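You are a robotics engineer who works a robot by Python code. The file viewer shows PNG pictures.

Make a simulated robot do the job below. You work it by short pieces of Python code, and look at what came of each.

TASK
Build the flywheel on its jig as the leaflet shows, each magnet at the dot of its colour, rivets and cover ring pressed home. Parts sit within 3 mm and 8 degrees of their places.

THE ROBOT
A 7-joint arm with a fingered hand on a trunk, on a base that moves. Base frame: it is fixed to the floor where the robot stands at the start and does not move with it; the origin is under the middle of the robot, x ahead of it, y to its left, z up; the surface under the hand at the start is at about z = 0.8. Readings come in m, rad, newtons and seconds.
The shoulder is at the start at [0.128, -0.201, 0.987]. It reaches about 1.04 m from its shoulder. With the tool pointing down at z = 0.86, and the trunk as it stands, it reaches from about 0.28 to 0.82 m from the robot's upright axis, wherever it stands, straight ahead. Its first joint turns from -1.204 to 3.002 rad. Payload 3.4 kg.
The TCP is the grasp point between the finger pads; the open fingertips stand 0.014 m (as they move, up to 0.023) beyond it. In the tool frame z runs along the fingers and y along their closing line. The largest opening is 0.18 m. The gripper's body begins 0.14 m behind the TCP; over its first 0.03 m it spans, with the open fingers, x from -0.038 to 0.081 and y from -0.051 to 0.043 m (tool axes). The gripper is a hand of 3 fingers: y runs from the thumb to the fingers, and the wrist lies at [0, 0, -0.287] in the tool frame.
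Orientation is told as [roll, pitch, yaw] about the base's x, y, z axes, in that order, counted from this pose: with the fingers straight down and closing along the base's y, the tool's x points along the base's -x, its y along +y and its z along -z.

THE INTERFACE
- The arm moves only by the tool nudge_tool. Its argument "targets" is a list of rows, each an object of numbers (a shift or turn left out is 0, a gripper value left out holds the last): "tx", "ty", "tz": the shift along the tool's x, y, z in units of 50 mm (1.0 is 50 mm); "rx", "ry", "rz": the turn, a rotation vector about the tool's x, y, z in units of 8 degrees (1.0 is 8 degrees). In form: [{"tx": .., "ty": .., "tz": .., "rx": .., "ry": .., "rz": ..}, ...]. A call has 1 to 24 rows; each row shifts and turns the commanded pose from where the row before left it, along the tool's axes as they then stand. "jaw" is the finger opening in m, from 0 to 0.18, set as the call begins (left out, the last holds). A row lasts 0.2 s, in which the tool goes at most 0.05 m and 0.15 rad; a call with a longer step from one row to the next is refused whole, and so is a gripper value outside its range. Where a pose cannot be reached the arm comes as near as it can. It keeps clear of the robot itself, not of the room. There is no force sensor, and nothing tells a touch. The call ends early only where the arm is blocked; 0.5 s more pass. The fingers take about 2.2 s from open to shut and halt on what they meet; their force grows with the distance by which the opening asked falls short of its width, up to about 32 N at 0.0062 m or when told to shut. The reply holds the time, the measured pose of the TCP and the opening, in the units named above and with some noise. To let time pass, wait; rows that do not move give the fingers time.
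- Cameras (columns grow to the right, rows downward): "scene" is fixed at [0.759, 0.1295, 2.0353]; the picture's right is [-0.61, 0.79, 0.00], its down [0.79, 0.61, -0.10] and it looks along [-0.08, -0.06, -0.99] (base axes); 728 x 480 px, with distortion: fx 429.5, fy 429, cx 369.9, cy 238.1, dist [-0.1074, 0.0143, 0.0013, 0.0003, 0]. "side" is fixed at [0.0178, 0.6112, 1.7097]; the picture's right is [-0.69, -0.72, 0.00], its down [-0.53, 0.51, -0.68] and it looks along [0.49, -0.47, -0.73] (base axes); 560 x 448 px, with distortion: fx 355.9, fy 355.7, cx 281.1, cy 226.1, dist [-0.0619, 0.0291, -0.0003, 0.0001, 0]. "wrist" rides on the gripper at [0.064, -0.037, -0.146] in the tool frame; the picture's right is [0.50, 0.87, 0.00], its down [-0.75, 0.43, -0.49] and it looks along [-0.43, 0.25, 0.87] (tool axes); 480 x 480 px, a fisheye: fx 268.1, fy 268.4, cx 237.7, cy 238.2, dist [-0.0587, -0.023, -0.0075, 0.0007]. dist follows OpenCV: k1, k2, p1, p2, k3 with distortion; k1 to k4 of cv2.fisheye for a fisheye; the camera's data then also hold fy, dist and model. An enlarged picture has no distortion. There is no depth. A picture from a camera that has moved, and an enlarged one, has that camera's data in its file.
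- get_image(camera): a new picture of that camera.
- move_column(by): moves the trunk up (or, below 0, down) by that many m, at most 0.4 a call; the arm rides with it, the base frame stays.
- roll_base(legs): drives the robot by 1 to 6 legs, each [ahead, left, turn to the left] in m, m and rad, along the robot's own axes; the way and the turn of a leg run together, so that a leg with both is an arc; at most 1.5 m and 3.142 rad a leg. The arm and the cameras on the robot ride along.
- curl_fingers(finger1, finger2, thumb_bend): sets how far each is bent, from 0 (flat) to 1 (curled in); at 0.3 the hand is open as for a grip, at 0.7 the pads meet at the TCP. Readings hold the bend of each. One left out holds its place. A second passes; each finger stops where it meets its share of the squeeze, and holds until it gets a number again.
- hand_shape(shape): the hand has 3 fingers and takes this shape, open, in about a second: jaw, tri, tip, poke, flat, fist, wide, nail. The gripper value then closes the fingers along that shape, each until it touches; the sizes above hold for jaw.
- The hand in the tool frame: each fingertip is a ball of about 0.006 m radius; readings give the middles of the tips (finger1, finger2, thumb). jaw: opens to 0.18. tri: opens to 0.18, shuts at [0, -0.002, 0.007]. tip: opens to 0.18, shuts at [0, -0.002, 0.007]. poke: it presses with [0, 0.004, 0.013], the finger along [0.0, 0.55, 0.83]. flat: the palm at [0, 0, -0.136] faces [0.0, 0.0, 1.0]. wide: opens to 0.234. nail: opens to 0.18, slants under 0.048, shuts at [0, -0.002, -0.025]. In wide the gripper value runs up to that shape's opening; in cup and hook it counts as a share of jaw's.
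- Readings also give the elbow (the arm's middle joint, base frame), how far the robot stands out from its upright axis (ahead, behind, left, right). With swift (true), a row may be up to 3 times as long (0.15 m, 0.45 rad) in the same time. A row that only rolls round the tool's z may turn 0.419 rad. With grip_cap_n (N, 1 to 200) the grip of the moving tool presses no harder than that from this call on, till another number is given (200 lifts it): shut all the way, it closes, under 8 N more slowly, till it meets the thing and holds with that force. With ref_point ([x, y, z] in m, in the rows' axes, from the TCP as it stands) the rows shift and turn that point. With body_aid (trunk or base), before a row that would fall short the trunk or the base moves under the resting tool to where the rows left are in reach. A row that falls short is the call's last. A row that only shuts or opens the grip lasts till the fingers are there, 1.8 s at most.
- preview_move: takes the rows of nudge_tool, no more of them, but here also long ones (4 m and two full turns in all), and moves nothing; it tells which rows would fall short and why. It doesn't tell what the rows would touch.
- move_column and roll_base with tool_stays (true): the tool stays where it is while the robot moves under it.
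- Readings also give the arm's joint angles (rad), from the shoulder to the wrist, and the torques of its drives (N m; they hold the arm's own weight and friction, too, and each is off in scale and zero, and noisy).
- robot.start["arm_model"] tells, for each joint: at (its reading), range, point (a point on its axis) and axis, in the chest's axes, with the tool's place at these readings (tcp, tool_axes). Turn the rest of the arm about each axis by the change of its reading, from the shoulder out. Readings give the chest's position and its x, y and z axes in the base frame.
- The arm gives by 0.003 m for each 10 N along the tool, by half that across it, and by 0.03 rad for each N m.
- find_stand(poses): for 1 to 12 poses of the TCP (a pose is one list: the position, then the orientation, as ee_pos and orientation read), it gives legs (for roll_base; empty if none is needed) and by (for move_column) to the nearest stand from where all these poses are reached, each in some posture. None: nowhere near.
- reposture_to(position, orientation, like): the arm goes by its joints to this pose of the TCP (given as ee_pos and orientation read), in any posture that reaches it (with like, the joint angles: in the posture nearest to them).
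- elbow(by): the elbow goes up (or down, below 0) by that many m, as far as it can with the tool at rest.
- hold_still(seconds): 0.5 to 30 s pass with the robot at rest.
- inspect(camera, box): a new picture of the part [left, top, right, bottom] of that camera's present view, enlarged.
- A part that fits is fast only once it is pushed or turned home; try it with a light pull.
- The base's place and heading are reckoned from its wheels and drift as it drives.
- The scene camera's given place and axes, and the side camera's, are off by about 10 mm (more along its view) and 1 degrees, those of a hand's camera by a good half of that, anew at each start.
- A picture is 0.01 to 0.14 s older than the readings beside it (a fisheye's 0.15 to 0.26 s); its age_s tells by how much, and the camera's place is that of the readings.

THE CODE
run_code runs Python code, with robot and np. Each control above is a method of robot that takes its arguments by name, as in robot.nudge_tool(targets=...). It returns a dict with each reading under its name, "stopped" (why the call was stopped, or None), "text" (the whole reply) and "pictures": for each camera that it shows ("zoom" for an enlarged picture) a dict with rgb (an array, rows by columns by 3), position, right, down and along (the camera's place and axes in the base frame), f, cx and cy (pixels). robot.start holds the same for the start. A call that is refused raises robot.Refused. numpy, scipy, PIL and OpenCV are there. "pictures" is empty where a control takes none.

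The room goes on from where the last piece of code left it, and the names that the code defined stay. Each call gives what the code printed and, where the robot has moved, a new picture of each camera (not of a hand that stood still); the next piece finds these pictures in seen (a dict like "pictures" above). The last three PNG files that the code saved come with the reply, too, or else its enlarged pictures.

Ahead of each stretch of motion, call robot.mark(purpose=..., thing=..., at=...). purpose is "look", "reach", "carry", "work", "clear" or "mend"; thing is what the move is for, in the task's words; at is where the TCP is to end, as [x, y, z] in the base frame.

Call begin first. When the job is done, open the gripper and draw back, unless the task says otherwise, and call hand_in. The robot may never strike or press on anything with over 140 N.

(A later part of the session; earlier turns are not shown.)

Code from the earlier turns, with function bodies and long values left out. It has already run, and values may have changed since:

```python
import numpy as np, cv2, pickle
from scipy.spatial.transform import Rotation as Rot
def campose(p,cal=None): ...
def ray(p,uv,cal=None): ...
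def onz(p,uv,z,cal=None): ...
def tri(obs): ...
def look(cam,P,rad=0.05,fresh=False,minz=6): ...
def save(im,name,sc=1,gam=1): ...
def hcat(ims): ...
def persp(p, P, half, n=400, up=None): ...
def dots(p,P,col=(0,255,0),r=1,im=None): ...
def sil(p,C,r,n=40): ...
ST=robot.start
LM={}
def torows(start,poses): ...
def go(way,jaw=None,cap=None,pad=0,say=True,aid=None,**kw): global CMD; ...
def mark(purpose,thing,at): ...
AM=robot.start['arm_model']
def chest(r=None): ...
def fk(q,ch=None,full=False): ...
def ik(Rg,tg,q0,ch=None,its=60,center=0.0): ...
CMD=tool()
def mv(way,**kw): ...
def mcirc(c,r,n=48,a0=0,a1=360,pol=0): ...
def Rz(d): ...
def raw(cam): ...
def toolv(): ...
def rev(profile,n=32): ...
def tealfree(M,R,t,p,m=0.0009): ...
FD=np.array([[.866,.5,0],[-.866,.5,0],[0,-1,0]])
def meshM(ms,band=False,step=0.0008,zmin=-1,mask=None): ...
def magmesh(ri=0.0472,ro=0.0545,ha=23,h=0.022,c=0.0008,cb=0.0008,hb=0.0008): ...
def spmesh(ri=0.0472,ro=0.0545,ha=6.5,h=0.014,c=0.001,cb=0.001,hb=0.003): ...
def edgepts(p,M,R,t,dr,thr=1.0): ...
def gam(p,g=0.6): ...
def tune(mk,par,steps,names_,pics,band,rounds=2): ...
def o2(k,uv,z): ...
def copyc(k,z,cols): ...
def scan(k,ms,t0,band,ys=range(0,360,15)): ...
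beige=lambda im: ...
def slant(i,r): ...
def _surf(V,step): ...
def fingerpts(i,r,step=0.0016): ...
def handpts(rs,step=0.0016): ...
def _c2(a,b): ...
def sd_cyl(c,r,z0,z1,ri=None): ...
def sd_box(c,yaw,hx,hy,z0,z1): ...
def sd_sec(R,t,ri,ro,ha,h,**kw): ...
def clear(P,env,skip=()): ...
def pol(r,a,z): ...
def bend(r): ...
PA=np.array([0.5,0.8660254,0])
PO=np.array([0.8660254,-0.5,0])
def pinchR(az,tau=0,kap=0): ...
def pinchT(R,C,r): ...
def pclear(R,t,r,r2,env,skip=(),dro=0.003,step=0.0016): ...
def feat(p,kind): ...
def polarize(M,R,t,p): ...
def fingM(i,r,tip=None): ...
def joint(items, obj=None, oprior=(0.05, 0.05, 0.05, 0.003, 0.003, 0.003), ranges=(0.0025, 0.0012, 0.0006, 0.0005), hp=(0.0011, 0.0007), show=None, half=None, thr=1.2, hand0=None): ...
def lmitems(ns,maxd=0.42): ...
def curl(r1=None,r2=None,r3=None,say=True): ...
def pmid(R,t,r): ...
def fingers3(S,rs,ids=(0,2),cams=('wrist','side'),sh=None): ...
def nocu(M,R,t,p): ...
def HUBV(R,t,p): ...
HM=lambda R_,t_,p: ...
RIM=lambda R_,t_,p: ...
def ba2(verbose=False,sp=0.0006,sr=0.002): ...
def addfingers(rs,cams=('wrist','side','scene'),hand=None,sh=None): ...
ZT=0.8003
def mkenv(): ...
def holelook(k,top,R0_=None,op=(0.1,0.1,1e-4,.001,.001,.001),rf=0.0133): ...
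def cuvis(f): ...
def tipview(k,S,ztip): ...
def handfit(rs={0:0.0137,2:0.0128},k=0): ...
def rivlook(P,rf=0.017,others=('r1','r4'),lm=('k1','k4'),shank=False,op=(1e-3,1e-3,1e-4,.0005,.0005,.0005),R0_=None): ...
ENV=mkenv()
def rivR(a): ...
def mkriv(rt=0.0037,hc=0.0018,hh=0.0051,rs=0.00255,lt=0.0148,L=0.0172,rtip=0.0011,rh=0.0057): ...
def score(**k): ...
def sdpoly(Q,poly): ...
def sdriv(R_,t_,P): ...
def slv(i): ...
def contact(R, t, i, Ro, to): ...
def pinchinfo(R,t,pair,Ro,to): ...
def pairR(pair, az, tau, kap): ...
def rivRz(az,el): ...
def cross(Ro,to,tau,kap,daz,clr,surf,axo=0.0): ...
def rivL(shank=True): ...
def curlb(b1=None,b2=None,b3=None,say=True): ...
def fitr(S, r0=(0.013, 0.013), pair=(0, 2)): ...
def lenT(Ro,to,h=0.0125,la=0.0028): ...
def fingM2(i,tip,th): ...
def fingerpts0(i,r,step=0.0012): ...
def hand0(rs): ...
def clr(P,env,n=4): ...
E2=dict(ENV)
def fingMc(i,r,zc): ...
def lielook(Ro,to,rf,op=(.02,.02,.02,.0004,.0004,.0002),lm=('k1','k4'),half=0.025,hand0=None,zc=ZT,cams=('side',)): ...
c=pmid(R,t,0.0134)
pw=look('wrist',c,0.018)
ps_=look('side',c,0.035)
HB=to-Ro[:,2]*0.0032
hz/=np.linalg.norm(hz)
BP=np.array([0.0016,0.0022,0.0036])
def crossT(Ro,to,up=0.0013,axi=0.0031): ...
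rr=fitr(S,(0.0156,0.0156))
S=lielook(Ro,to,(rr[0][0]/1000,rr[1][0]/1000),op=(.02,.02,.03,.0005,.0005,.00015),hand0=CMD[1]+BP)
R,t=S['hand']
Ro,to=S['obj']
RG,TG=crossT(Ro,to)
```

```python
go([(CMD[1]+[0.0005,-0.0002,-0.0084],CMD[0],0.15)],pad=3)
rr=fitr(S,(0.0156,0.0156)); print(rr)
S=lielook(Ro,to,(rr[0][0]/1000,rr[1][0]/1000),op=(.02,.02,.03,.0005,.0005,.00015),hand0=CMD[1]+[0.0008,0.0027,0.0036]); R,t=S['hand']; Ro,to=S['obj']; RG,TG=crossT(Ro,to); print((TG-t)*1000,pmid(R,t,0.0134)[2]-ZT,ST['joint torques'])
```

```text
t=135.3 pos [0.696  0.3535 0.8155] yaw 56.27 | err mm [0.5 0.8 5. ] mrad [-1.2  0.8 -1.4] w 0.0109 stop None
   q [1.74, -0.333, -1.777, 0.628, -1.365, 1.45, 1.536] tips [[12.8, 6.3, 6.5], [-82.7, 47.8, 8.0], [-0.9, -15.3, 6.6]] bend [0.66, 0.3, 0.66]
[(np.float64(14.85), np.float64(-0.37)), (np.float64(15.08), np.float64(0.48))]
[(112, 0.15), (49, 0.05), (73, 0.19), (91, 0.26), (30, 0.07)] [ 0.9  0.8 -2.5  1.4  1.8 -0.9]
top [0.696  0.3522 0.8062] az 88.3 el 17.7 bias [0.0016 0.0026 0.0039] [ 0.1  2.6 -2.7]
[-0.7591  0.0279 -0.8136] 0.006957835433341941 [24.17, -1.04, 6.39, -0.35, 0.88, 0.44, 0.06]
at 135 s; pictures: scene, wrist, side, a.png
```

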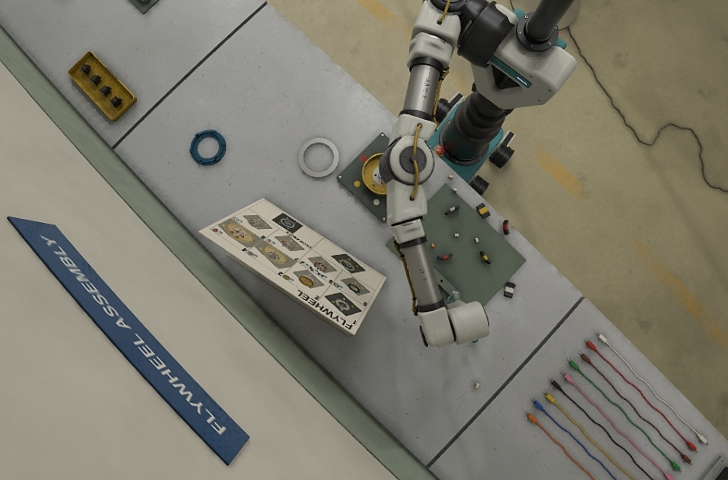

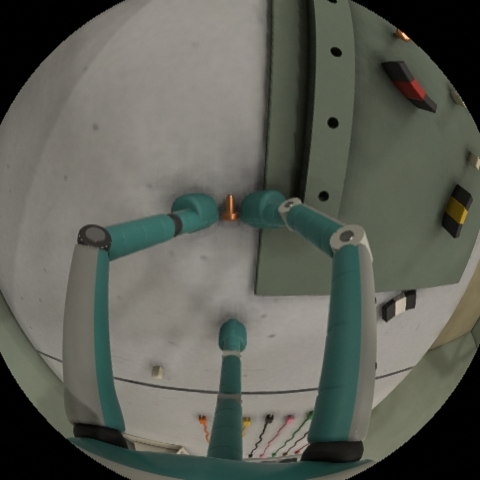

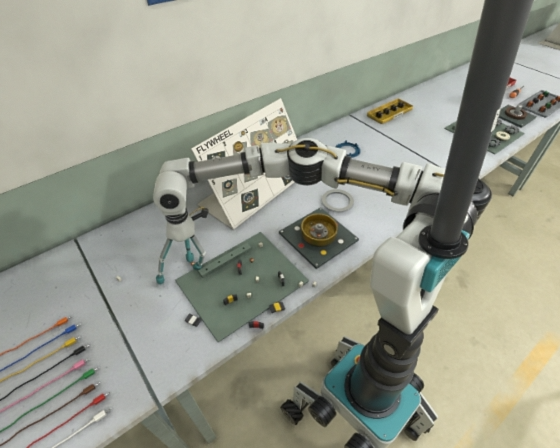

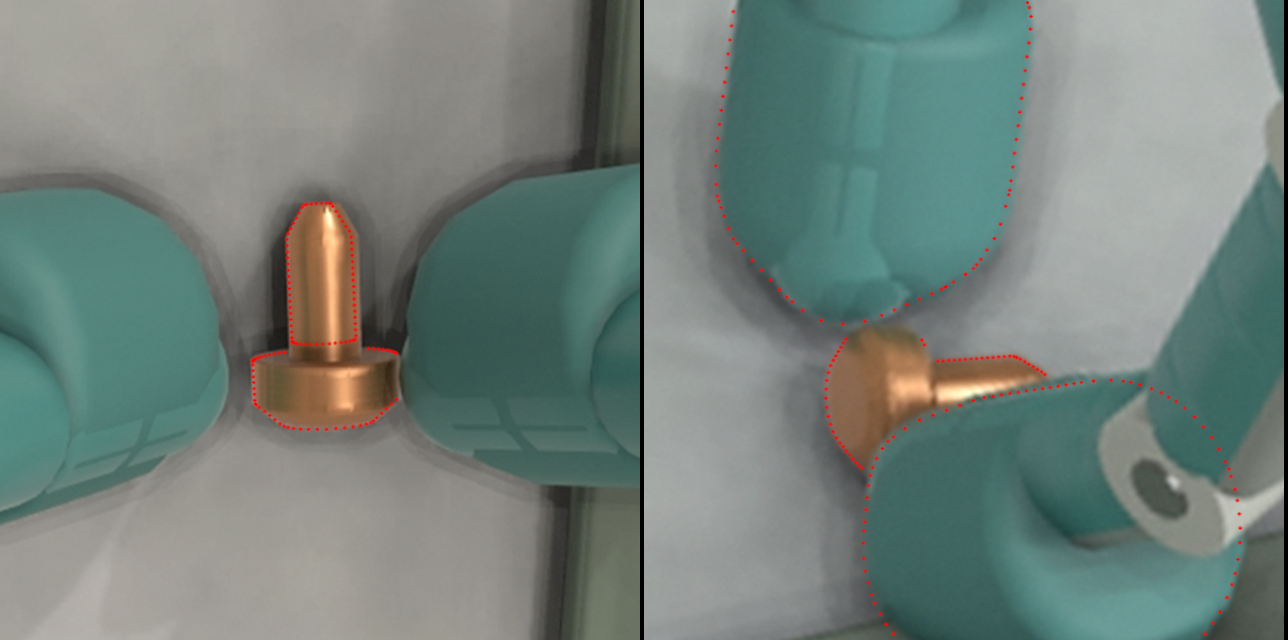

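```python
Rc,tc=CMD; pm=pmid(Rc,tc,0.0134); Rn=Rc@Rot.from_rotvec(np.radians(-3.5)*PO).as_matrix(); tn=pinchT(Rn,pm+[0,-0.0003,0.0001],0.0134)
print((Rn@(FD[0]*0.0134+[0,0,0.007])+tn)[2]-(Rc@(FD[0]*0.0134+[0,0,0.007])+tc)[2])
go([(tn,Rn,0.4)])
curlb(0.681,None,0.681)
raw('wrist'); R,t=toolv(); c=pmid(R,t,0.0134)
pw=look('wrist',c,0.018); q=persp(pw,c,0.017,900); im=q['rgb'].copy()
for i,r_ in ((0,0.0134),(2,0.0134)): im=dots(q,sil(q,t+R@(FD[i]*r_+[0,0,0.007]),0.006),(255,0,0),im=im)
save(hcat([im,persp(look('side',c,0.035),c+[0,0,0.003],0.022,900,up=[0,0,1])]),'a.png',gam=0.7); print(ST['joint torques'])
```

```text
0.000804576992714523
t=136.4 pos [0.6957 0.3534 0.8158] yaw 56.47 | err mm [0.  1.2 5.2] mrad [ 1.2 -1.9  1.4] w 0.0122 stop None
   q [1.719, -0.368, -1.766, 0.518, -1.333, 1.499, 1.461] tips [[14.3, 7.0, 7.0], [-82.7, 47.8, 8.0], [-0.9, -15.3, 6.6]] bend [0.66, 0.3, 0.66]
t=137.4 pos [0.696  0.3532 0.8153] yaw 56.29 | err mm [0.3 1.  4.7] mrad [-2.4 -1.9 -1.6] w 0.0055 stop None
   q [1.719, -0.37, -1.766, 0.517, -1.335, 1.499, 1.463] tips [[12.9, 6.0, 8.1], [-82.7, 47.8, 8.0], [-0.4, -10.0, 6.8]] bend [0.67, 0.3, 0.68]
[24.87, 0.23, 5.75, -0.91, 0.83, 0.19, 0.13]
at 137 s; pictures: scene, wrist, side, a.png
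```

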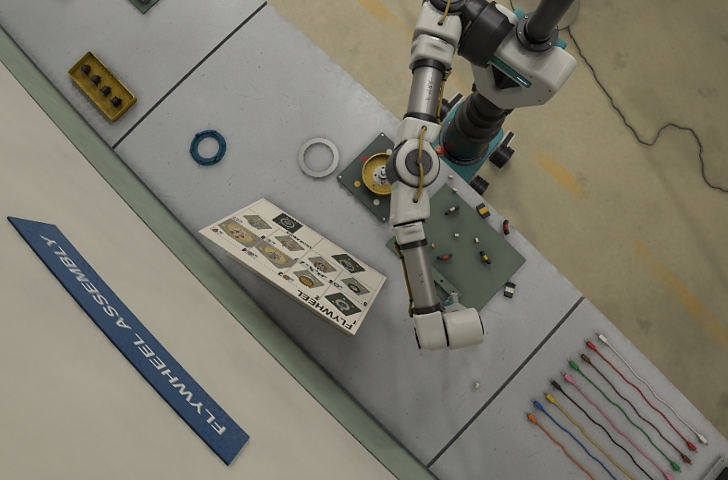

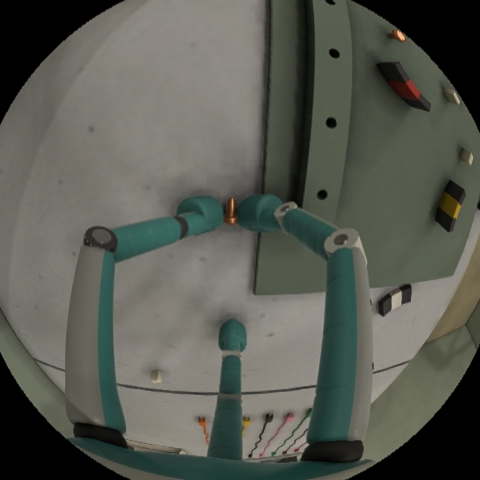

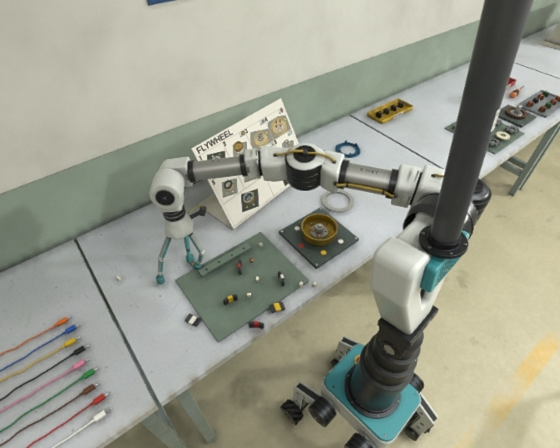

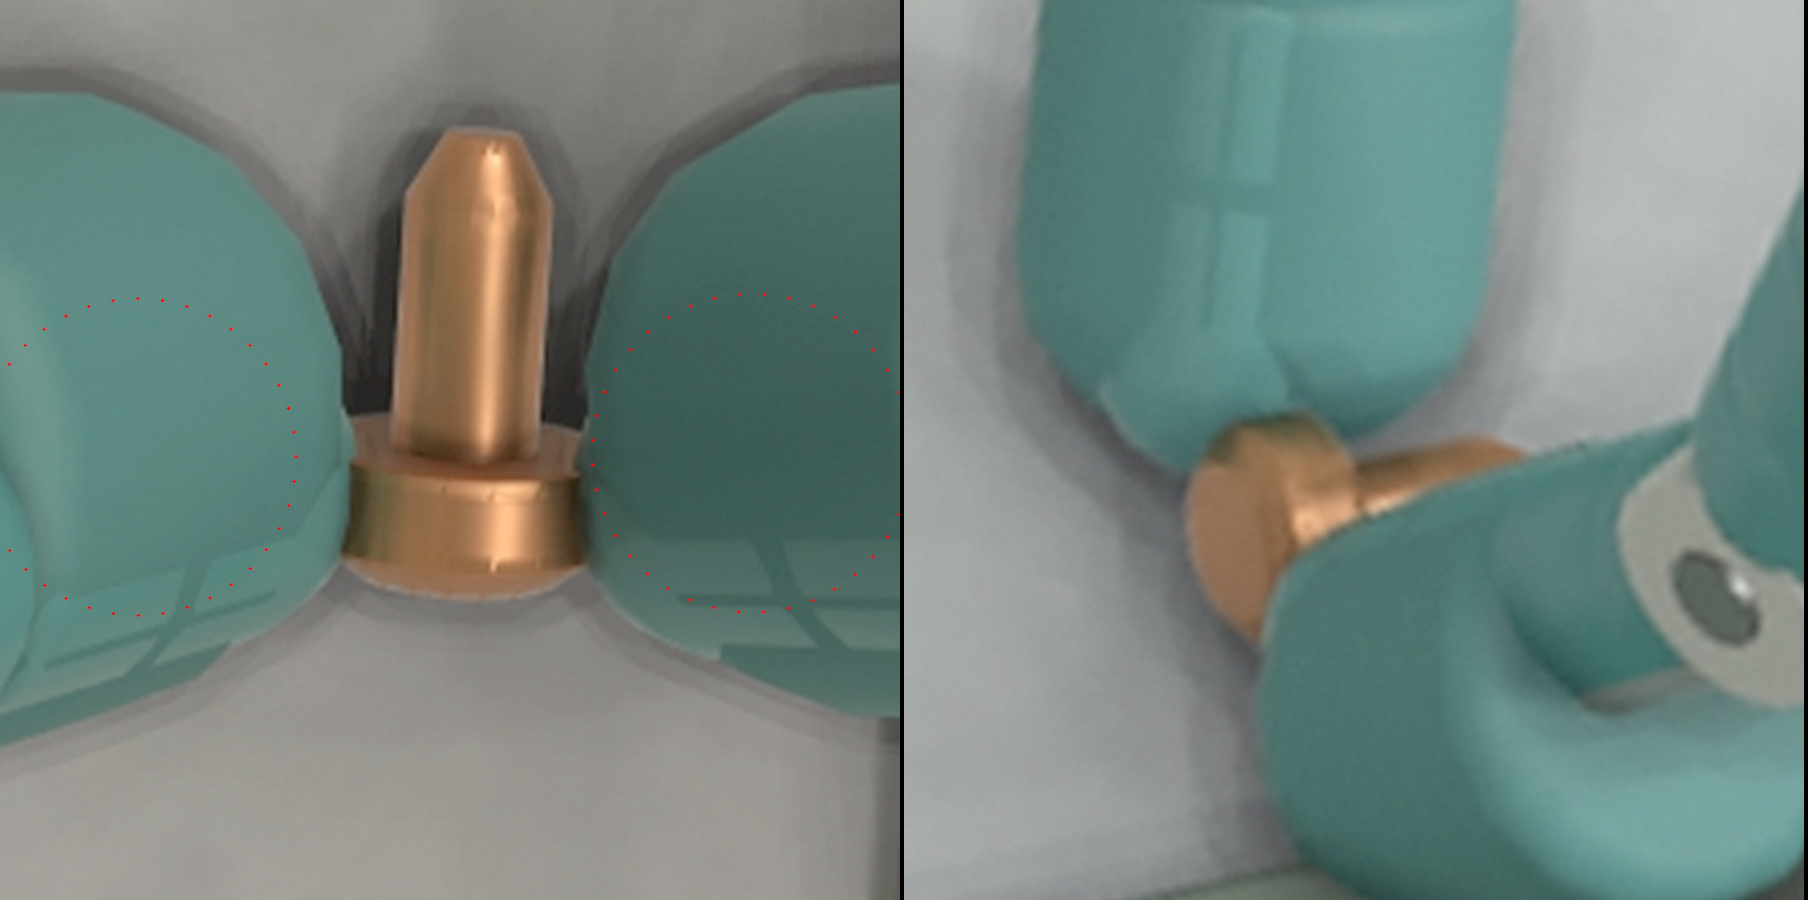

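```python
mark('carry','rivet',LM['k1']+[0,0,0.015])
go([(CMD[1]+[0,0,0.008],CMD[0],0.2)],pad=2)
raw('wrist'); R,t=toolv(); c=pmid(R,t,0.0134)
pw=look('wrist',c,0.018); q=persp(pw,c,0.017,900); im=q['rgb'].copy()
for i,r_ in ((0,0.0134),(2,0.0134)): im=dots(q,sil(q,t+R@(FD[i]*r_+[0,0,0.007]),0.006),(255,0,0),im=im)
save(hcat([im,persp(look('side',c,0.035),c+[0,0,0.003],0.022,900,up=[0,0,1])]),'a.png',gam=0.7)
```

```text
t=138.3 pos [0.6957 0.3531 0.8243] yaw 56.29 | err mm [0.  0.9 5.7] mrad [-2.4 -1.9 -1.6] w 0.0056 stop None
   q [1.731, -0.365, -1.761, 0.524, -1.332, 1.51, 1.464] tips [[15.3, 5.3, 8.3], [-82.7, 47.8, 8.0], [0.3, -9.2, 6.0]] bend [0.66, 0.3, 0.68]
at 138 s; pictures: scene, wrist, side, a.png
```

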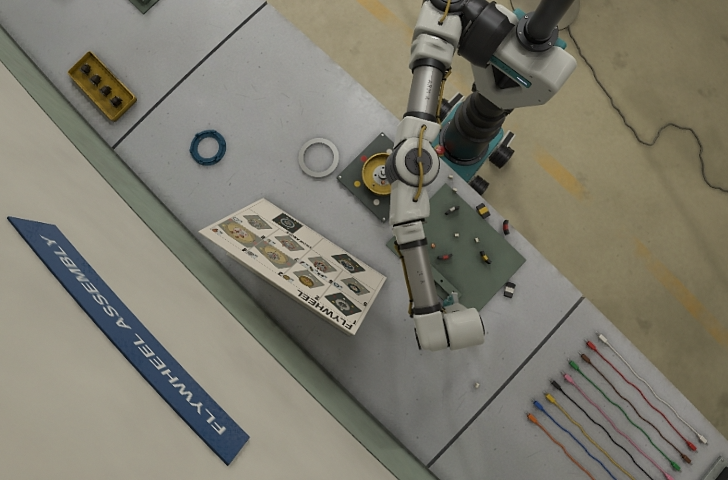

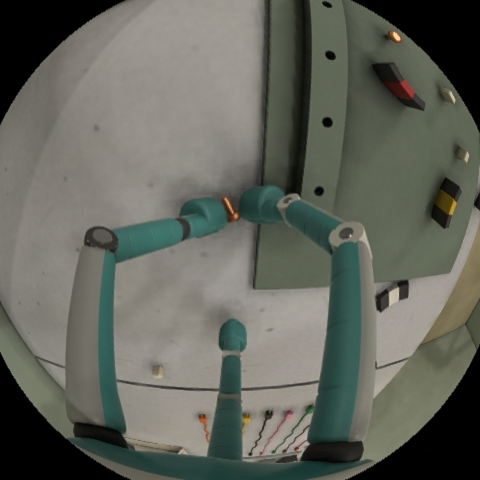

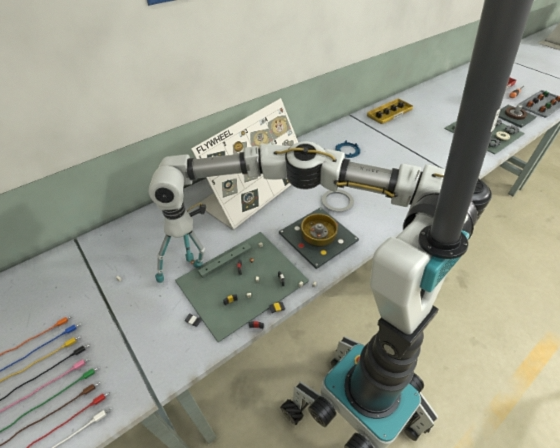

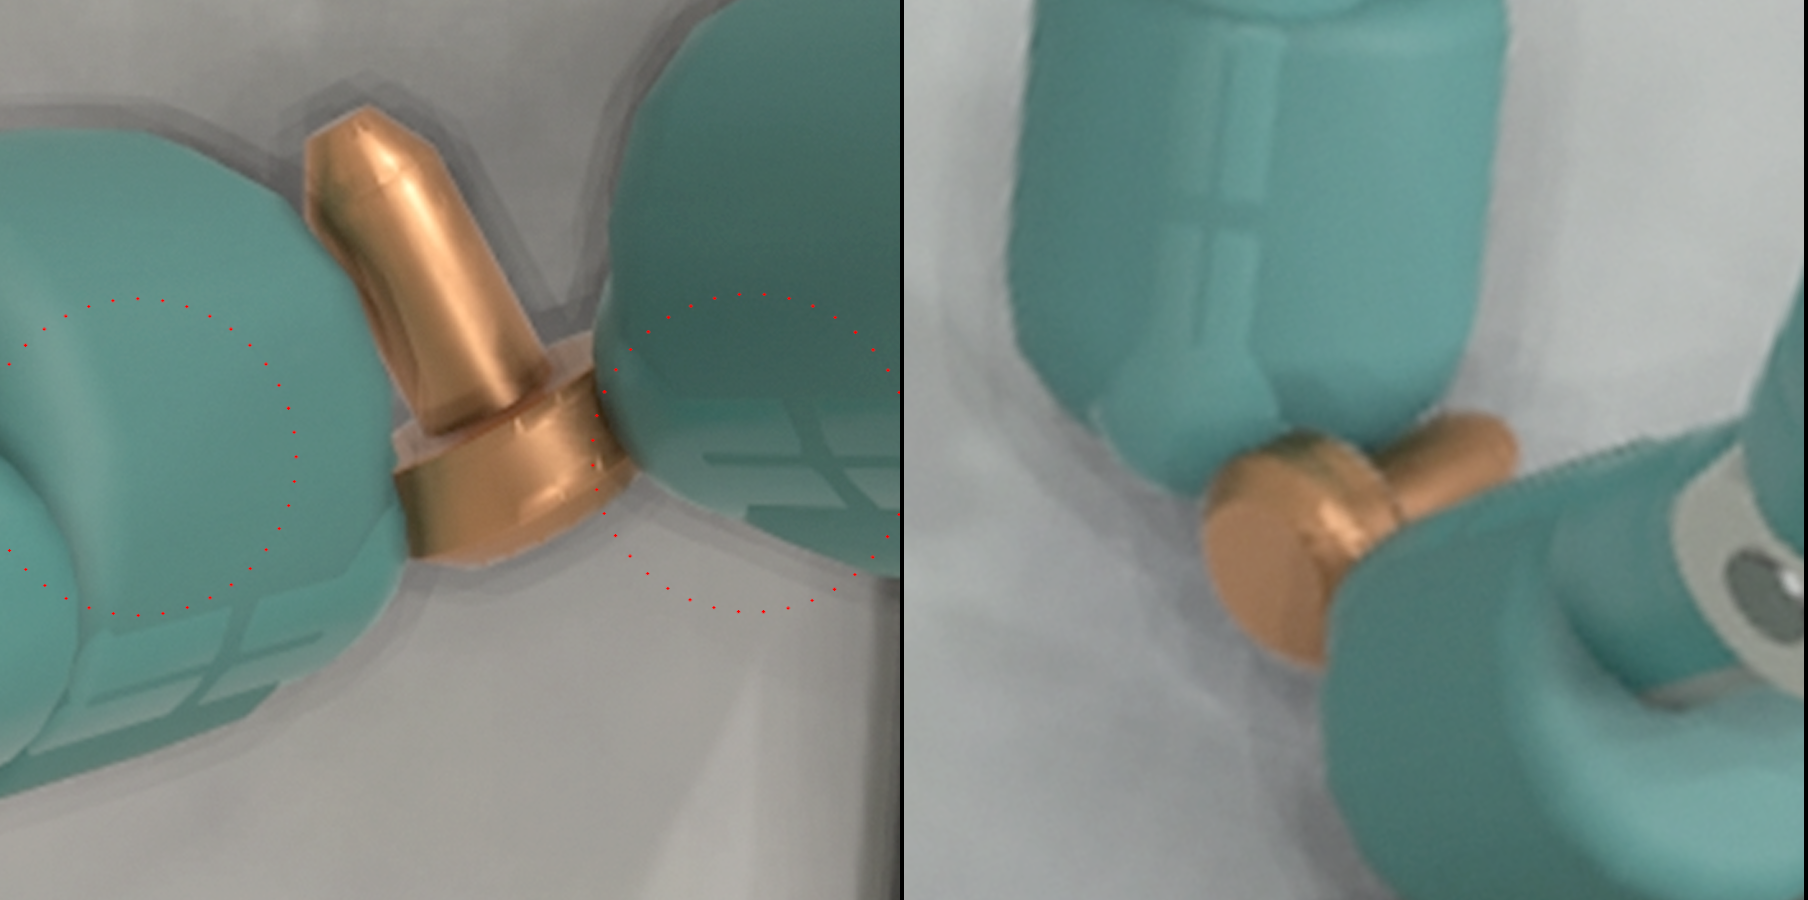

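```python
raw('wrist'); R,t=toolv(); sh=[]; th=CMD[1]+[0.0014,0.0026,0.0036]
c=pmid(R,th,0.0134); a=rivRz(110,10); t0=c+a[:,2]*0.0035+[-0.002,0,0]
pw=look('wrist',c,0.025); pd=look('side',c,0.04)
tipT=FD[2]*0.0093+[0,0,0.007]
items=[(feat(pw,'cu'),rivL(),'obj'),(feat(pd,'cu'),cuvis(rivL()),'obj'),(feat(pd,'teal'),fingM(2,0.0093),'hand',0.0005)]+lmitems(('k1','k4'))
S=joint(items,(a,t0),oprior=(.2,.2,.2,.003,.003,.002),show=sh,hp=(0.002,0.0008),half=0.02,ranges=(0.003,0.002,0.001,0.0005),hand0=th)
R,t=S['hand']; Ro,to=S['obj']; print(S['fit'],t-CMD[1]); print('top',to,'az %.1f el %.1f'%(np.degrees(np.arctan2(Ro[1,2],Ro[0,2])),np.degrees(np.arcsin(Ro[2,2]))))
RI=(R.T@Ro,R.T@(to-t)); print(RI[0][:,2],RI[1], 'band centre in tool',RI[1]-RI[0][:,2]*0.0034)
save(hcat(sh[:2]),'a.png',gam=0.8)
```

```text
[(58, 0.07), (40, 0.05), (83, 0.24), (30, 0.07)] [0.002  0.002  0.0037]
top [0.693  0.3513 0.8138] az 112.2 el 12.1
[-0.545   0.8216 -0.167 ] [0.0049 0.0018 0.0087] band centre in tool [ 0.0067 -0.001   0.0092]
at 138 s; pictures: a.png
```

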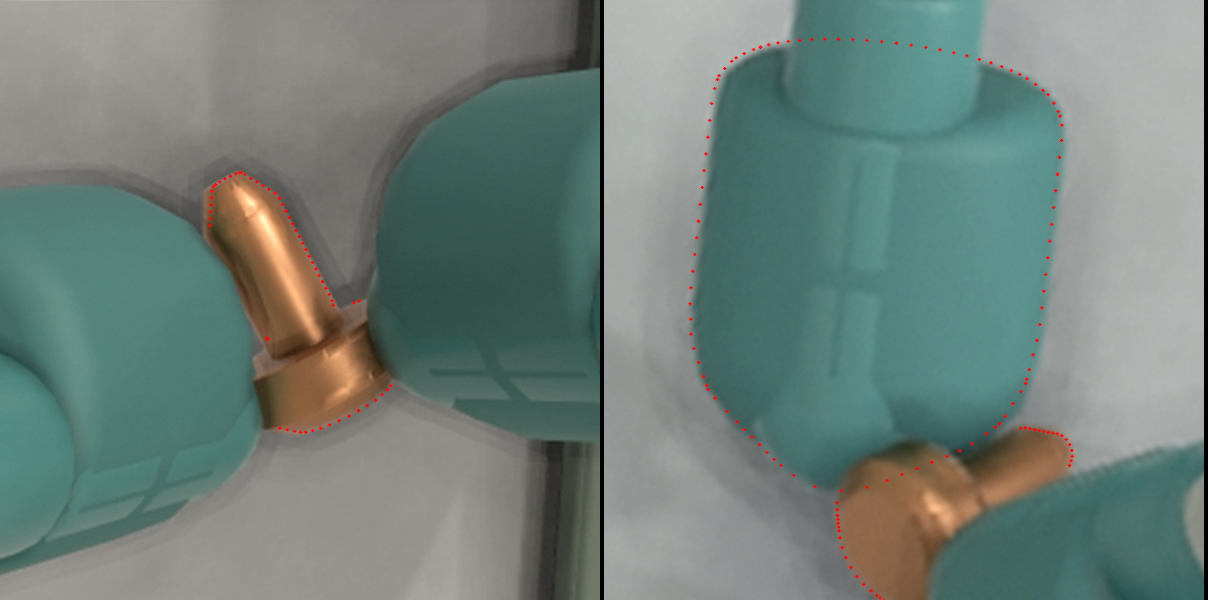

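```python
import inspect as _i; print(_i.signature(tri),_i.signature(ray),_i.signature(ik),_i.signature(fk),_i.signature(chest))
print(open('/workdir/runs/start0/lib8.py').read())
sc=raw('scene'); sd=raw('side')
def tri2(obs):
    A=np.zeros((3,3)); b=np.zeros(3)
    for p,uv in obs:
        a_=onz(p,np.array(uv,float),0.8); c_=campose(p)[1]; d=(a_-c_)/np.linalg.norm(a_-c_); M=np.eye(3)-np.outer(d,d); A+=M; b+=M@c_
    return np.linalg.solve(A,b)
LF=np.array([tri2([(sc,a),(sd,b)]) for a,b in (((386,277),(236,230)),((262,198),(307,167)),((199,231),(281,98)),((356,334),(191,148)))]); print(LF)
```

```text
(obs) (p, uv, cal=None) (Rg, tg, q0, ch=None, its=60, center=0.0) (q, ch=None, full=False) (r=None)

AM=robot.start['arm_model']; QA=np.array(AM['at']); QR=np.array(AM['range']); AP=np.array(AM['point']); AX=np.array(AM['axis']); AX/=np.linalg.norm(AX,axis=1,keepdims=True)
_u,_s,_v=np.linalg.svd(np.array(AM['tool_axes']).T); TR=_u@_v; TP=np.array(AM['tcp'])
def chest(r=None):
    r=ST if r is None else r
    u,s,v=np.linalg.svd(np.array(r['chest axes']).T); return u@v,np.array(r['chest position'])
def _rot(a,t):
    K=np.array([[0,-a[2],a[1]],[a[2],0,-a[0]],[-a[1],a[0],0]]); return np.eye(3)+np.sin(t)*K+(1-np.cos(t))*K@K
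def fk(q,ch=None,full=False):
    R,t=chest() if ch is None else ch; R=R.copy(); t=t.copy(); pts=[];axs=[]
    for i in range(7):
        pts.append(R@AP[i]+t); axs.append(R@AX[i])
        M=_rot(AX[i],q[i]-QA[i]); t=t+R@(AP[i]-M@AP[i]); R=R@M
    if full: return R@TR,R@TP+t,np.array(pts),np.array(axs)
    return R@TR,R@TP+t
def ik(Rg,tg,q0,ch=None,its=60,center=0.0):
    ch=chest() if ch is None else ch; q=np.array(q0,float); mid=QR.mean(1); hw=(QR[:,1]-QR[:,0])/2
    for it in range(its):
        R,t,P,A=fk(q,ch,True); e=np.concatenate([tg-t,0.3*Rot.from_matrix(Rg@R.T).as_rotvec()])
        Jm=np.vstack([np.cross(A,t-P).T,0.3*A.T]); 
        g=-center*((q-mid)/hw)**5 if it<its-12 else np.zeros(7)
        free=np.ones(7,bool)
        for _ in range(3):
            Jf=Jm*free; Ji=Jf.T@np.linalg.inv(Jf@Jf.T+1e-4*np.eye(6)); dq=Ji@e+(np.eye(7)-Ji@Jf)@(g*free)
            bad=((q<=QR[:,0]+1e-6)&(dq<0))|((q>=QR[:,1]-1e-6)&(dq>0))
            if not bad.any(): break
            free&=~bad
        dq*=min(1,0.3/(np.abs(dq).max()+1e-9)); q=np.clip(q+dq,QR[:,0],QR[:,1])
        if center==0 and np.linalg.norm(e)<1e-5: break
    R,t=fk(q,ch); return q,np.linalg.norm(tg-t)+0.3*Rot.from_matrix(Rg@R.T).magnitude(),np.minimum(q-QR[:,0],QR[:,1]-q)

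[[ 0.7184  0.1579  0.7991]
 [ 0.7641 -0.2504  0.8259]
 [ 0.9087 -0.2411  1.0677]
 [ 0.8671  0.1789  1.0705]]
at 138 s; pictures: none, as the robot has not moved
```

```python
AP=np.array(AM['point'])
LF[1]=[0.7530,-0.252,0.80]
def sd_leaf(P):
    o=LF[0]; u=LF[1]-LF[0]; Lu=np.linalg.norm(u); u=u/Lu; v=LF[3]-LF[0]; v=v-u*(v@u); Lv=np.linalg.norm(v); v/=Lv; n=np.cross(u,v); n*=np.sign(n[0]); q=P-o
    return _c2(_c2(np.maximum(-q@u-0.01,q@u-Lu-0.01),np.maximum(-q@v,q@v-Lv)),np.maximum(-q@n,q@n-0.05))
ENV['leaf']=sd_leaf
def sph(c,r,n=150):
    k=np.arange(n)+0.5; ph=np.arccos(1-2*k/n); th=np.pi*(1+5**0.5)*k; return np.asarray(c)+r*np.stack([np.cos(th)*np.sin(ph),np.sin(th)*np.sin(ph),np.cos(ph)],1)
BODY=np.vstack([sph([0.064,-0.037,-0.150],0.024),sph([0.04,-0.023,-0.165],0.022),rev([(0.043,-0.136),(0.045,-0.17),(0.05,-0.2),(0.055,-0.25)],24),sph([0,0,-0.287],0.075,300)])
def prox(i,r):
    tip=FD[i]*r+[0,0,0.007]; th=slant(i,r); o=FD[i]; z=np.array([0,0,1.]); up=lambda d:o*np.sin(np.radians(d))-z*np.cos(np.radians(d))
    j1=tip+up(th)*(0.035 if i<2 else 0.033); j2=j1+up(th*0.55-9 if i<2 else th-3)*0.045; b=o*0.033+[0,0,-0.136]
    return np.vstack([sph(j2+(b-j2)*s,0.012,40) for s in np.linspace(0,1,8)])
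def full0(rs): return np.vstack([hand0(rs)[::3]]+[prox(i,r) for i,r in enumerate(rs)]+[BODY])
HP=full0([0.016,0.096,0.0093]); E3={k:f for k,f in ENV.items() if k in('table','mat','rack','plate','wall','leaf','r1','mR2','s5','s3','s4','mY2','mW1')}
aT=RI[0][:,2]; tipT=RI[1]-aT*0.0172
out=[]
for nm in ('k1','k4'):
  for psi in range(230,330,10):
    for tilt in (55,60,65,70,75):
      for off in (0,-10,10):
        # lean direction in the tool: opposite to the rivet's head, turned by off
        l=Rz(off)@(-aT*[1,1,0]); l/=np.linalg.norm(l); L=np.array([np.cos(np.radians(psi)),np.sin(np.radians(psi)),0])
        Rv=Rot.align_vectors([[0,0,-1.],L],[[0,0,1.],l])[0].as_matrix(); Rk=Rot.from_rotvec(np.cross([0,0,1.],L)*np.radians(tilt)).as_matrix()@Rv
        tk=LM[nm]-[0,0,0.004]-Rk@tipT; c_=clr(HP@Rk.T+tk,E3,2); res_=np.degrees(np.arccos((Rk@aT)[2]))
        if c_[0][0]>0.5: out.append((round(res_,1),nm,psi,tilt,off,c_,Rk,tk))
out.sort(key=lambda x:x[0])
for o in out[:25]:
    q,e,m=ik(o[6],o[7],ST['joint angles']); print(o[:6],round(e*1000,1),np.round(m.min(),2),np.round(q,2))
```

```text
(np.float64(10.4), 'k4', 280, 70, 0, [(0.8, 'rack'), (1.1, 'table')]) 0.0 1.01 [ 1.04  0.65 -1.25  1.5  -0.83  0.93  1.06]
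(np.float64(10.4), 'k4', 290, 70, 0, [(1.0, 'rack'), (1.1, 'table')]) 0.0 0.84 [ 1.11  0.55 -1.27  1.32 -0.79  1.16  0.95]
(np.float64(15.4), 'k1', 260, 65, 0, [(0.8, 'rack'), (7.8, 's5')]) 0.0 0.88 [ 1.24  0.48 -1.48  1.64 -1.41  0.4   1.91]
(np.float64(15.4), 'k1', 280, 65, 0, [(1.3, 'rack'), (9.9, 'mat')]) 0.0 0.75 [ 1.16  0.35 -1.32  1.34 -1.02  0.85  1.28]
(np.float64(15.4), 'k4', 230, 65, 0, [(0.8, 'rack'), (1.5, 's5')]) 0.0 0.0 [ 0.79  0.72 -0.97  2.21 -2.57  0.79  3.  ]
(np.float64(15.4), 'k4', 240, 65, 0, [(0.6, 'rack'), (3.6, 'plate')]) 0.0 0.0 [ 1.21  0.84 -1.41  2.1  -2.36  0.46  3.  ]
(np.float64(15.4), 'k4', 250, 65, 0, [(0.6, 'rack'), (3.4, 'wall')]) 0.0 0.59 [ 1.28  0.85 -1.57  1.93 -1.58  0.26  2.15]
(np.float64(15.4), 'k4', 260, 65, 0, [(1.0, 'rack'), (3.6, 'plate')]) 0.0 0.7 [ 1.11  0.81 -1.38  1.81 -1.15  0.47  1.57]
(np.float64(15.4), 'k4', 270, 65, 0, [(1.4, 'rack'), (3.6, 'plate')]) 0.0 0.83 [ 1.09  0.74 -1.32  1.68 -0.99  0.7   1.32]
(np.float64(15.4), 'k4', 280, 65, 0, [(1.4, 'rack'), (11.7, 'mat')]) 0.0 0.99 [ 1.12  0.66 -1.3   1.53 -0.9   0.92  1.16]
(np.float64(15.4), 'k4', 290, 65, 0, [(1.4, 'rack'), (10.3, 's5')]) 0.0 0.87 [ 1.16  0.56 -1.31  1.35 -0.85  1.14  1.03]
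(np.float64(18.1), 'k1', 250, 65, 10, [(1.6, 'rack'), (3.7, 'r1')]) 0.0 0.35 [ 1.36  0.49 -1.55  1.79 -2.14  0.37  2.65]
(np.float64(18.1), 'k1', 260, 65, 10, [(2.1, 's5'), (2.8, 'rack')]) 0.0 0.87 [ 1.24  0.48 -1.49  1.65 -1.43  0.4   1.76]
(np.float64(18.1), 'k1', 280, 65, 10, [(2.4, 'rack'), (6.2, 'mat')]) 0.0 0.76 [ 1.15  0.36 -1.32  1.35 -1.03  0.85  1.12]
(np.float64(18.1), 'k4', 230, 65, 10, [(1.8, 'plate'), (3.0, 'rack')]) 0.0 0.01 [ 0.94  0.76 -1.13  2.23 -2.64  0.77  3.  ]
(np.float64(18.1), 'k4', 280, 65, 10, [(3.0, 'rack'), (12.1, 'table')]) 0.0 0.98 [ 1.11  0.66 -1.3   1.54 -0.91  0.92  0.99]
(np.float64(18.1), 'k4', 290, 65, 10, [(3.0, 'rack'), (9.8, 's5')]) 0.0 0.87 [ 1.16  0.57 -1.3   1.37 -0.85  1.14  0.86]
(np.float64(20.4), 'k1', 230, 60, 0, [(1.3, 'rack'), (9.0, 'mR2')]) 0.0 0.02 [ 0.86  0.29 -1.01  2.   -2.69  1.07  2.98]
(np.float64(20.4), 'k1', 240, 60, 0, [(1.3, 'rack'), (14.4, 'mat')]) 0.0 0.01 [ 1.15  0.42 -1.27  1.9  -2.42  0.79  3.  ]
(np.float64(20.4), 'k1', 250, 60, 0, [(1.4, 'rack'), (13.1, 'r1')]) 0.0 0.16 [ 1.46  0.45 -1.62  1.77 -2.07  0.43  2.84]
(np.float64(20.4), 'k1', 260, 60, 0, [(1.4, 'rack'), (14.4, 'mat')]) 0.0 0.86 [ 1.34  0.46 -1.54  1.64 -1.49  0.45  2.08]
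(np.float64(20.4), 'k1', 270, 60, 0, [(1.4, 'rack'), (13.8, 's5')]) 0.0 0.82 [ 1.25  0.41 -1.42  1.5  -1.23  0.65  1.65]
(np.float64(20.4), 'k1', 280, 60, 0, [(1.4, 'rack'), (14.4, 'mat')]) 0.0 0.75 [ 1.23  0.34 -1.37  1.35 -1.08  0.86  1.39]
(np.float64(20.4), 'k1', 290, 60, 0, [(1.4, 'rack'), (8.6, 'leaf')]) 0.0 0.66 [ 1.25  0.25 -1.35  1.16 -0.99  1.06  1.18]
(np.float64(20.4), 'k4', 230, 60, 0, [(1.6, 'rack'), (3.3, 's5')]) 0.0 0.01 [ 0.86  0.69 -0.98  2.2  -2.5   0.91  2.99]
at 138 s; pictures: none, as the robot has not moved
```

```python
def leanR(aT,psi,tilt):
    l=-aT*[1,1,0]; l/=np.linalg.norm(l); L=np.array([np.cos(np.radians(psi)),np.sin(np.radians(psi)),0])
    Rv=Rot.align_vectors([[0,0,-1.],L],[[0,0,1.],l])[0].as_matrix(); return Rot.from_rotvec(np.cross([0,0,1.],L)*np.radians(tilt)).as_matrix()@Rv
K=LM['k1'].copy(); BP=t-CMD[1]; BR=np.zeros(3)
tip0=t+R@tipT; RG=leanR(aT,277,65); way=[]
sl=Rot.from_matrix(RG@R.T).as_rotvec()
for s_,p_ in ((0.0,tip0+[0,0,0.012]),(0.2,tip0+[-0.008,0,0.029]),(0.5,(tip0+K)/2*[1,1,0]+[0,0,0.841]),(0.8,K+[0.006,0,0.02]),(1.0,K+[0,0,0.012])):
    Rk=Rot.from_rotvec(sl*s_).as_matrix()@R; way.append((p_-Rk@tipT,Rk,0.8)); print(clr(HP@Rk.T+way[-1][0],E3,3))
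r=robot.preview_move(targets=torows(CMD,[(w[1],w[0]-BP) for w in way])); print(r['text'])
```

```text
[(17.3, 'mat'), (20.4, 'table'), (24.0, 'rack')]
[(31.8, 'rack'), (36.2, 'mat'), (39.8, 'table')]
[(29.4, 'rack'), (38.9, 'mat'), (44.5, 'table')]
[(25.3, 'rack'), (38.3, 'mat'), (44.0, 'table')]
[(14.5, 'rack'), (20.7, 's5'), (25.9, 'mat')]
every row is in reach
fingertips at the last pose, as now bent (base frame): [[0.625, 0.334, 0.846], [0.678, 0.378, 0.928], [0.646, 0.333, 0.844]]
at 138 s; pictures: scene, wrist, side
```

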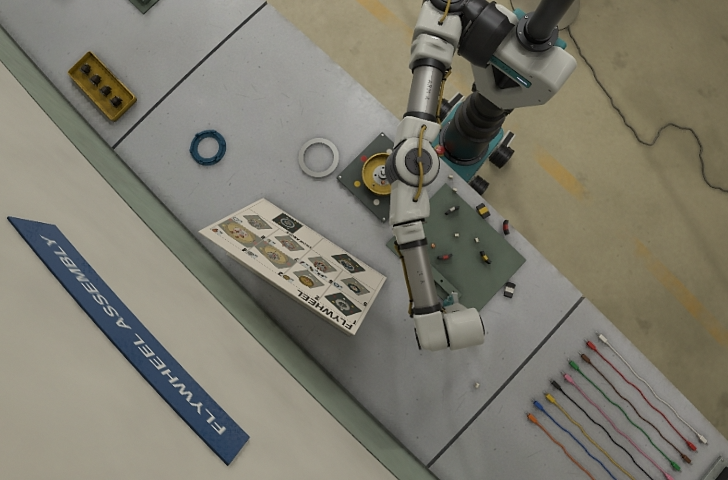

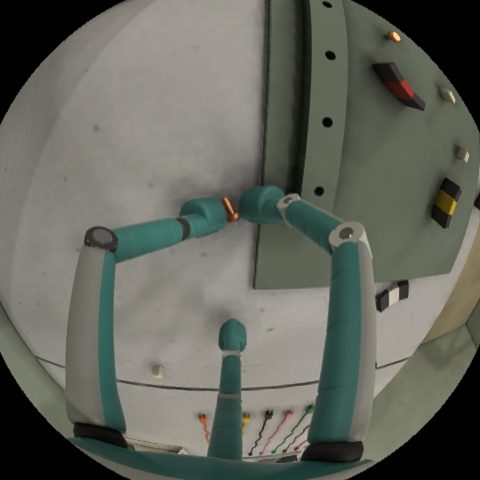

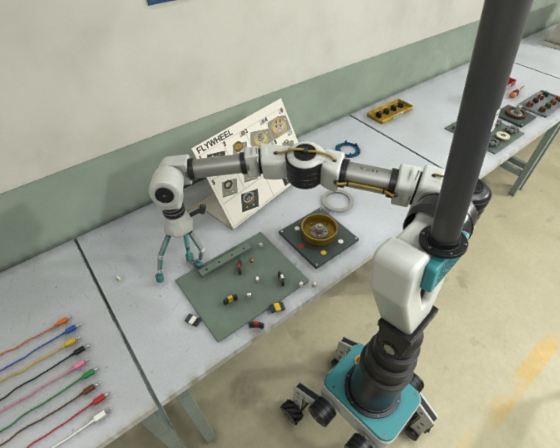

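```python
mark('mend','rivet',K+[0,0,-0.003]-RG@tipT)
mv(way,rnd=0.005,pad=3)
raw('wrist'); R,t=toolv(); c=t+R@(RI[1]-aT*0.01)
save(hcat([persp(look(k,c,0.035),c,0.028,650,up=[0,0,1] if k!='scene' else None) for k in ('wrist','side','scene')]),'a.png',gam=0.75)
```

```text
t=142.0 pos [0.6411 0.3302 0.8519] yaw 40.56 | err mm [-0.4  1.3  3.1] mrad [-1.2 -0.8 -0.3] w 0.0052 stop None
   q [1.196, 0.389, -1.351, 1.436, -1.066, 0.763, 1.401] tips [[15.3, 3.4, 8.3], [-82.7, 47.8, 8.0], [0.3, -9.2, 6.0]] bend [0.66, 0.3, 0.68]
at 142 s; pictures: scene, wrist, side, a.png
```

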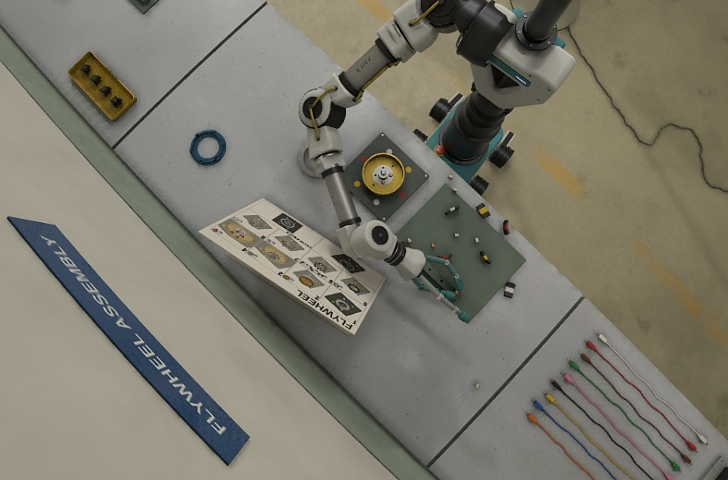

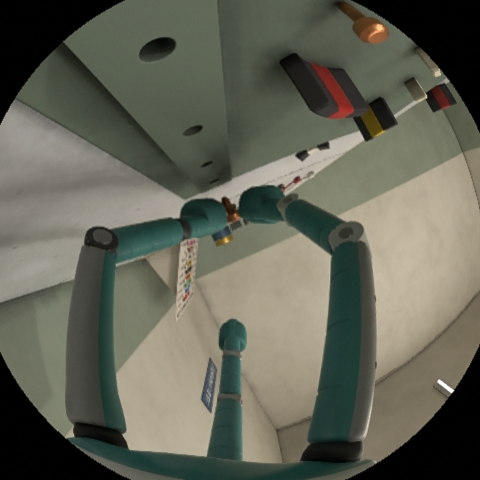

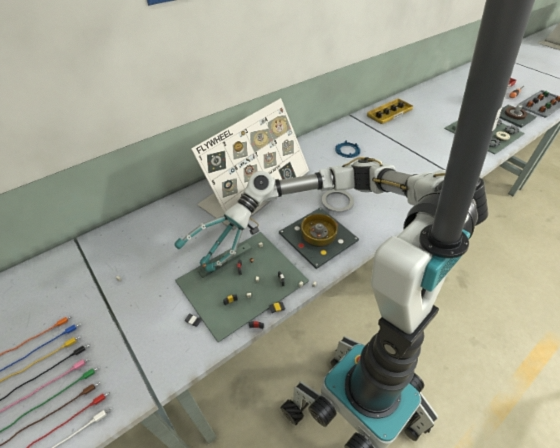

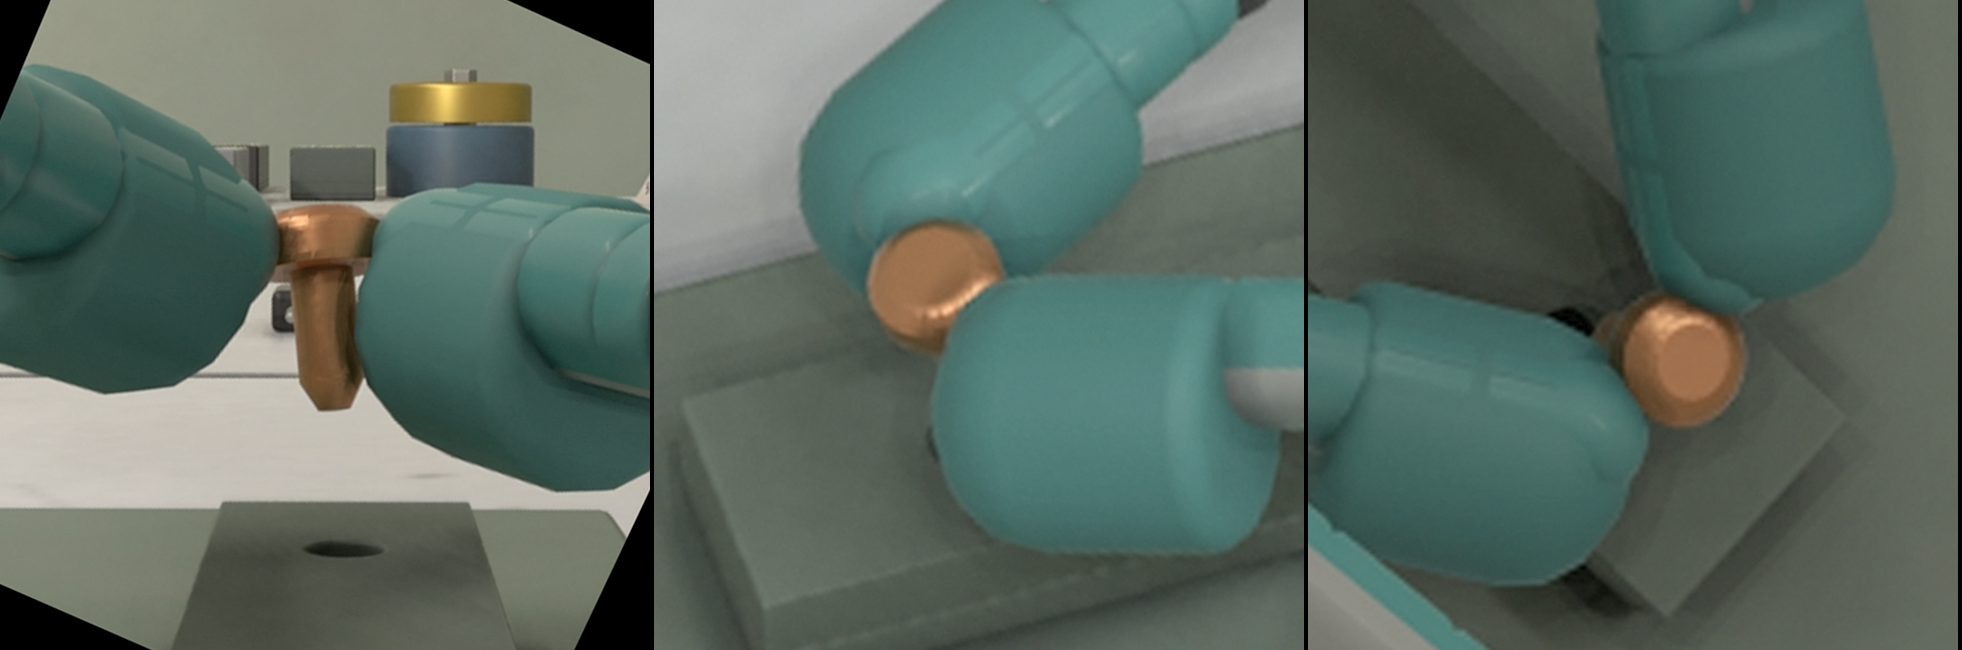

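```python
def racklook(Ro,to,K,hand0=None,op=(.15,.15,.15,.003,.003,.003),zmin=None):
    raw('wrist'); sh=[]; c=to-Ro[:,2]*0.008
    M0=rivL() if zmin is None else (lambda R,t,p:(lambda M_:M_[(M_[:,:3]@R.T+t)[:,2]>zmin])(rivL()(R,t,p)))
    pw=look('wrist',(c+K)/2,0.03); items=[(feat(pw,'cu'),cuvis(M0),'obj')]
    for cam in ('side','scene'): items.append((feat(look(cam,c,0.025),'cu'),cuvis(M0),'obj'))
    Mh=mcirc([0,0,0],0.00355,30); items.append((pw,lambda R,t,p:tealfree(Mh,R,t,p),(np.eye(3),K),0.0001))
    items+=lmitems(('k4',))
    S=joint(items,(Ro,to),oprior=op,show=sh,hp=(0.003,0.001),half=0.022,ranges=(0.003,0.002,0.001,0.0005),hand0=hand0)
    R,t=S['hand']; R_,t_=S['obj']; S['tip']=t_-R_[:,2]*0.0172; print(S['fit'],np.round(S['dh']*1000,1))
    print('top',t_,'axis',np.round(R_[:,2],3),'tip-hole',np.round((S['tip']-K)*1000,2),'bias',t-CMD[1]); save(hcat([cv2.resize(s,(640,640)) for s in sh[:3]]),'a.png',gam=0.75); return S
th=CMD[1]+[0.001,0.002,0.002]
S=racklook(R@RI[0],th+R@RI[1],K,hand0=th)
```

```text
[(56, 0.03), (3, 0.36), (30, 0.04), (26, 0.16)] [-0.4 -0.2  0.1  0.9  2.2 -3.2]
top [0.6359 0.3381 0.8443] axis [-0.071  0.237  0.969] tip-hole [-1.06  1.    8.56] bias [0.0007 0.0022 0.0003]
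at 142 s; pictures: a.png
```

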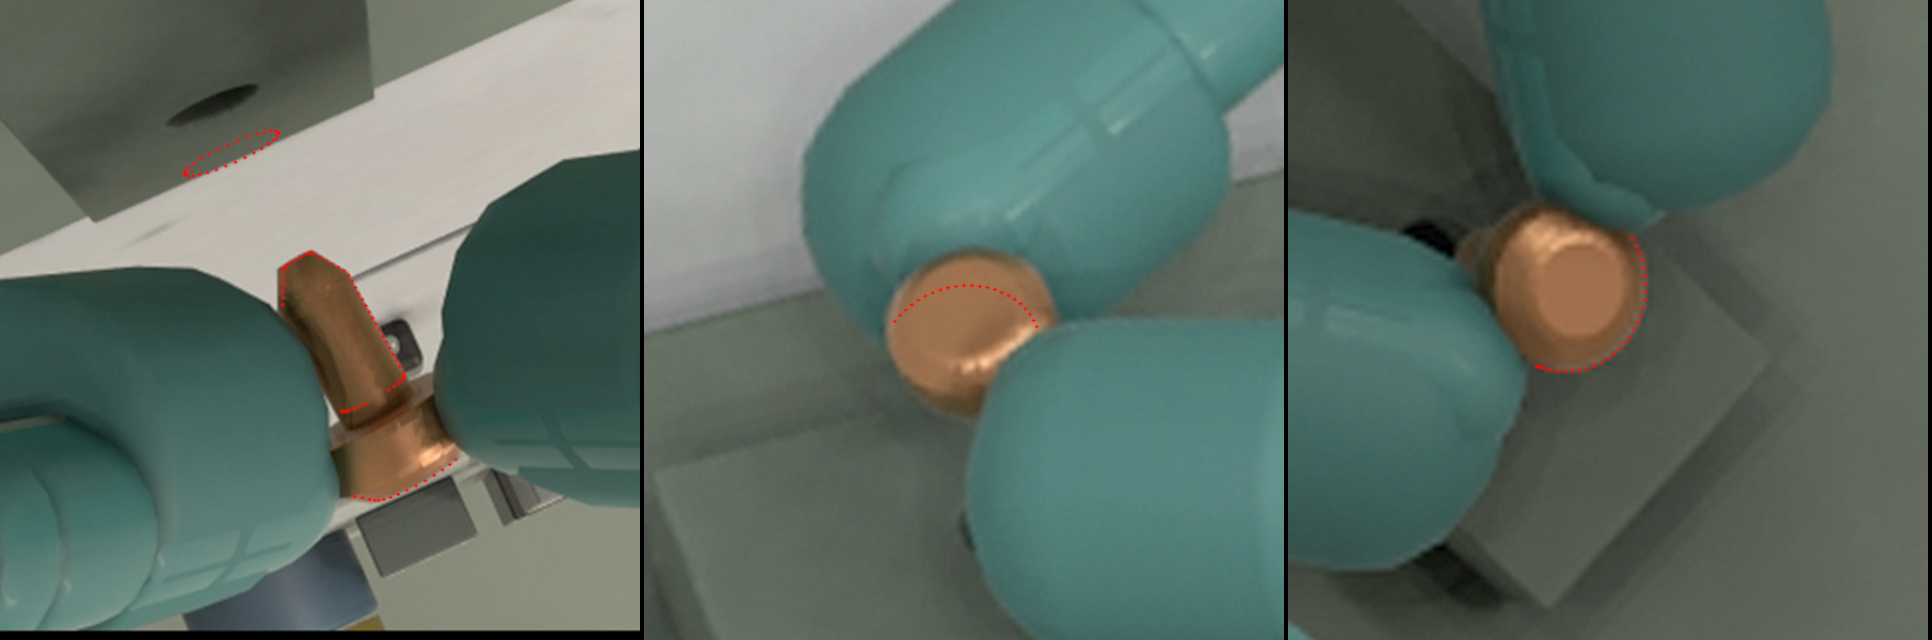

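```python
S=racklook(S['obj'][0],S['obj'][1]+[0,0,0.0033],K,hand0=S['hand'][1]+[0,0,0.0033])
```

```text
[(57, 0.05), (8, 0.05), (29, 0.04), (30, 0.03)] [ 0.4  0.3 -0.2  1.   2.   0.4]
top [0.6363 0.3376 0.8479] axis [-0.051  0.256  0.965] tip-hole [-1.01  0.09 12.2 ] bias [0.0008 0.002  0.0039]
at 142 s; pictures: a.png
```

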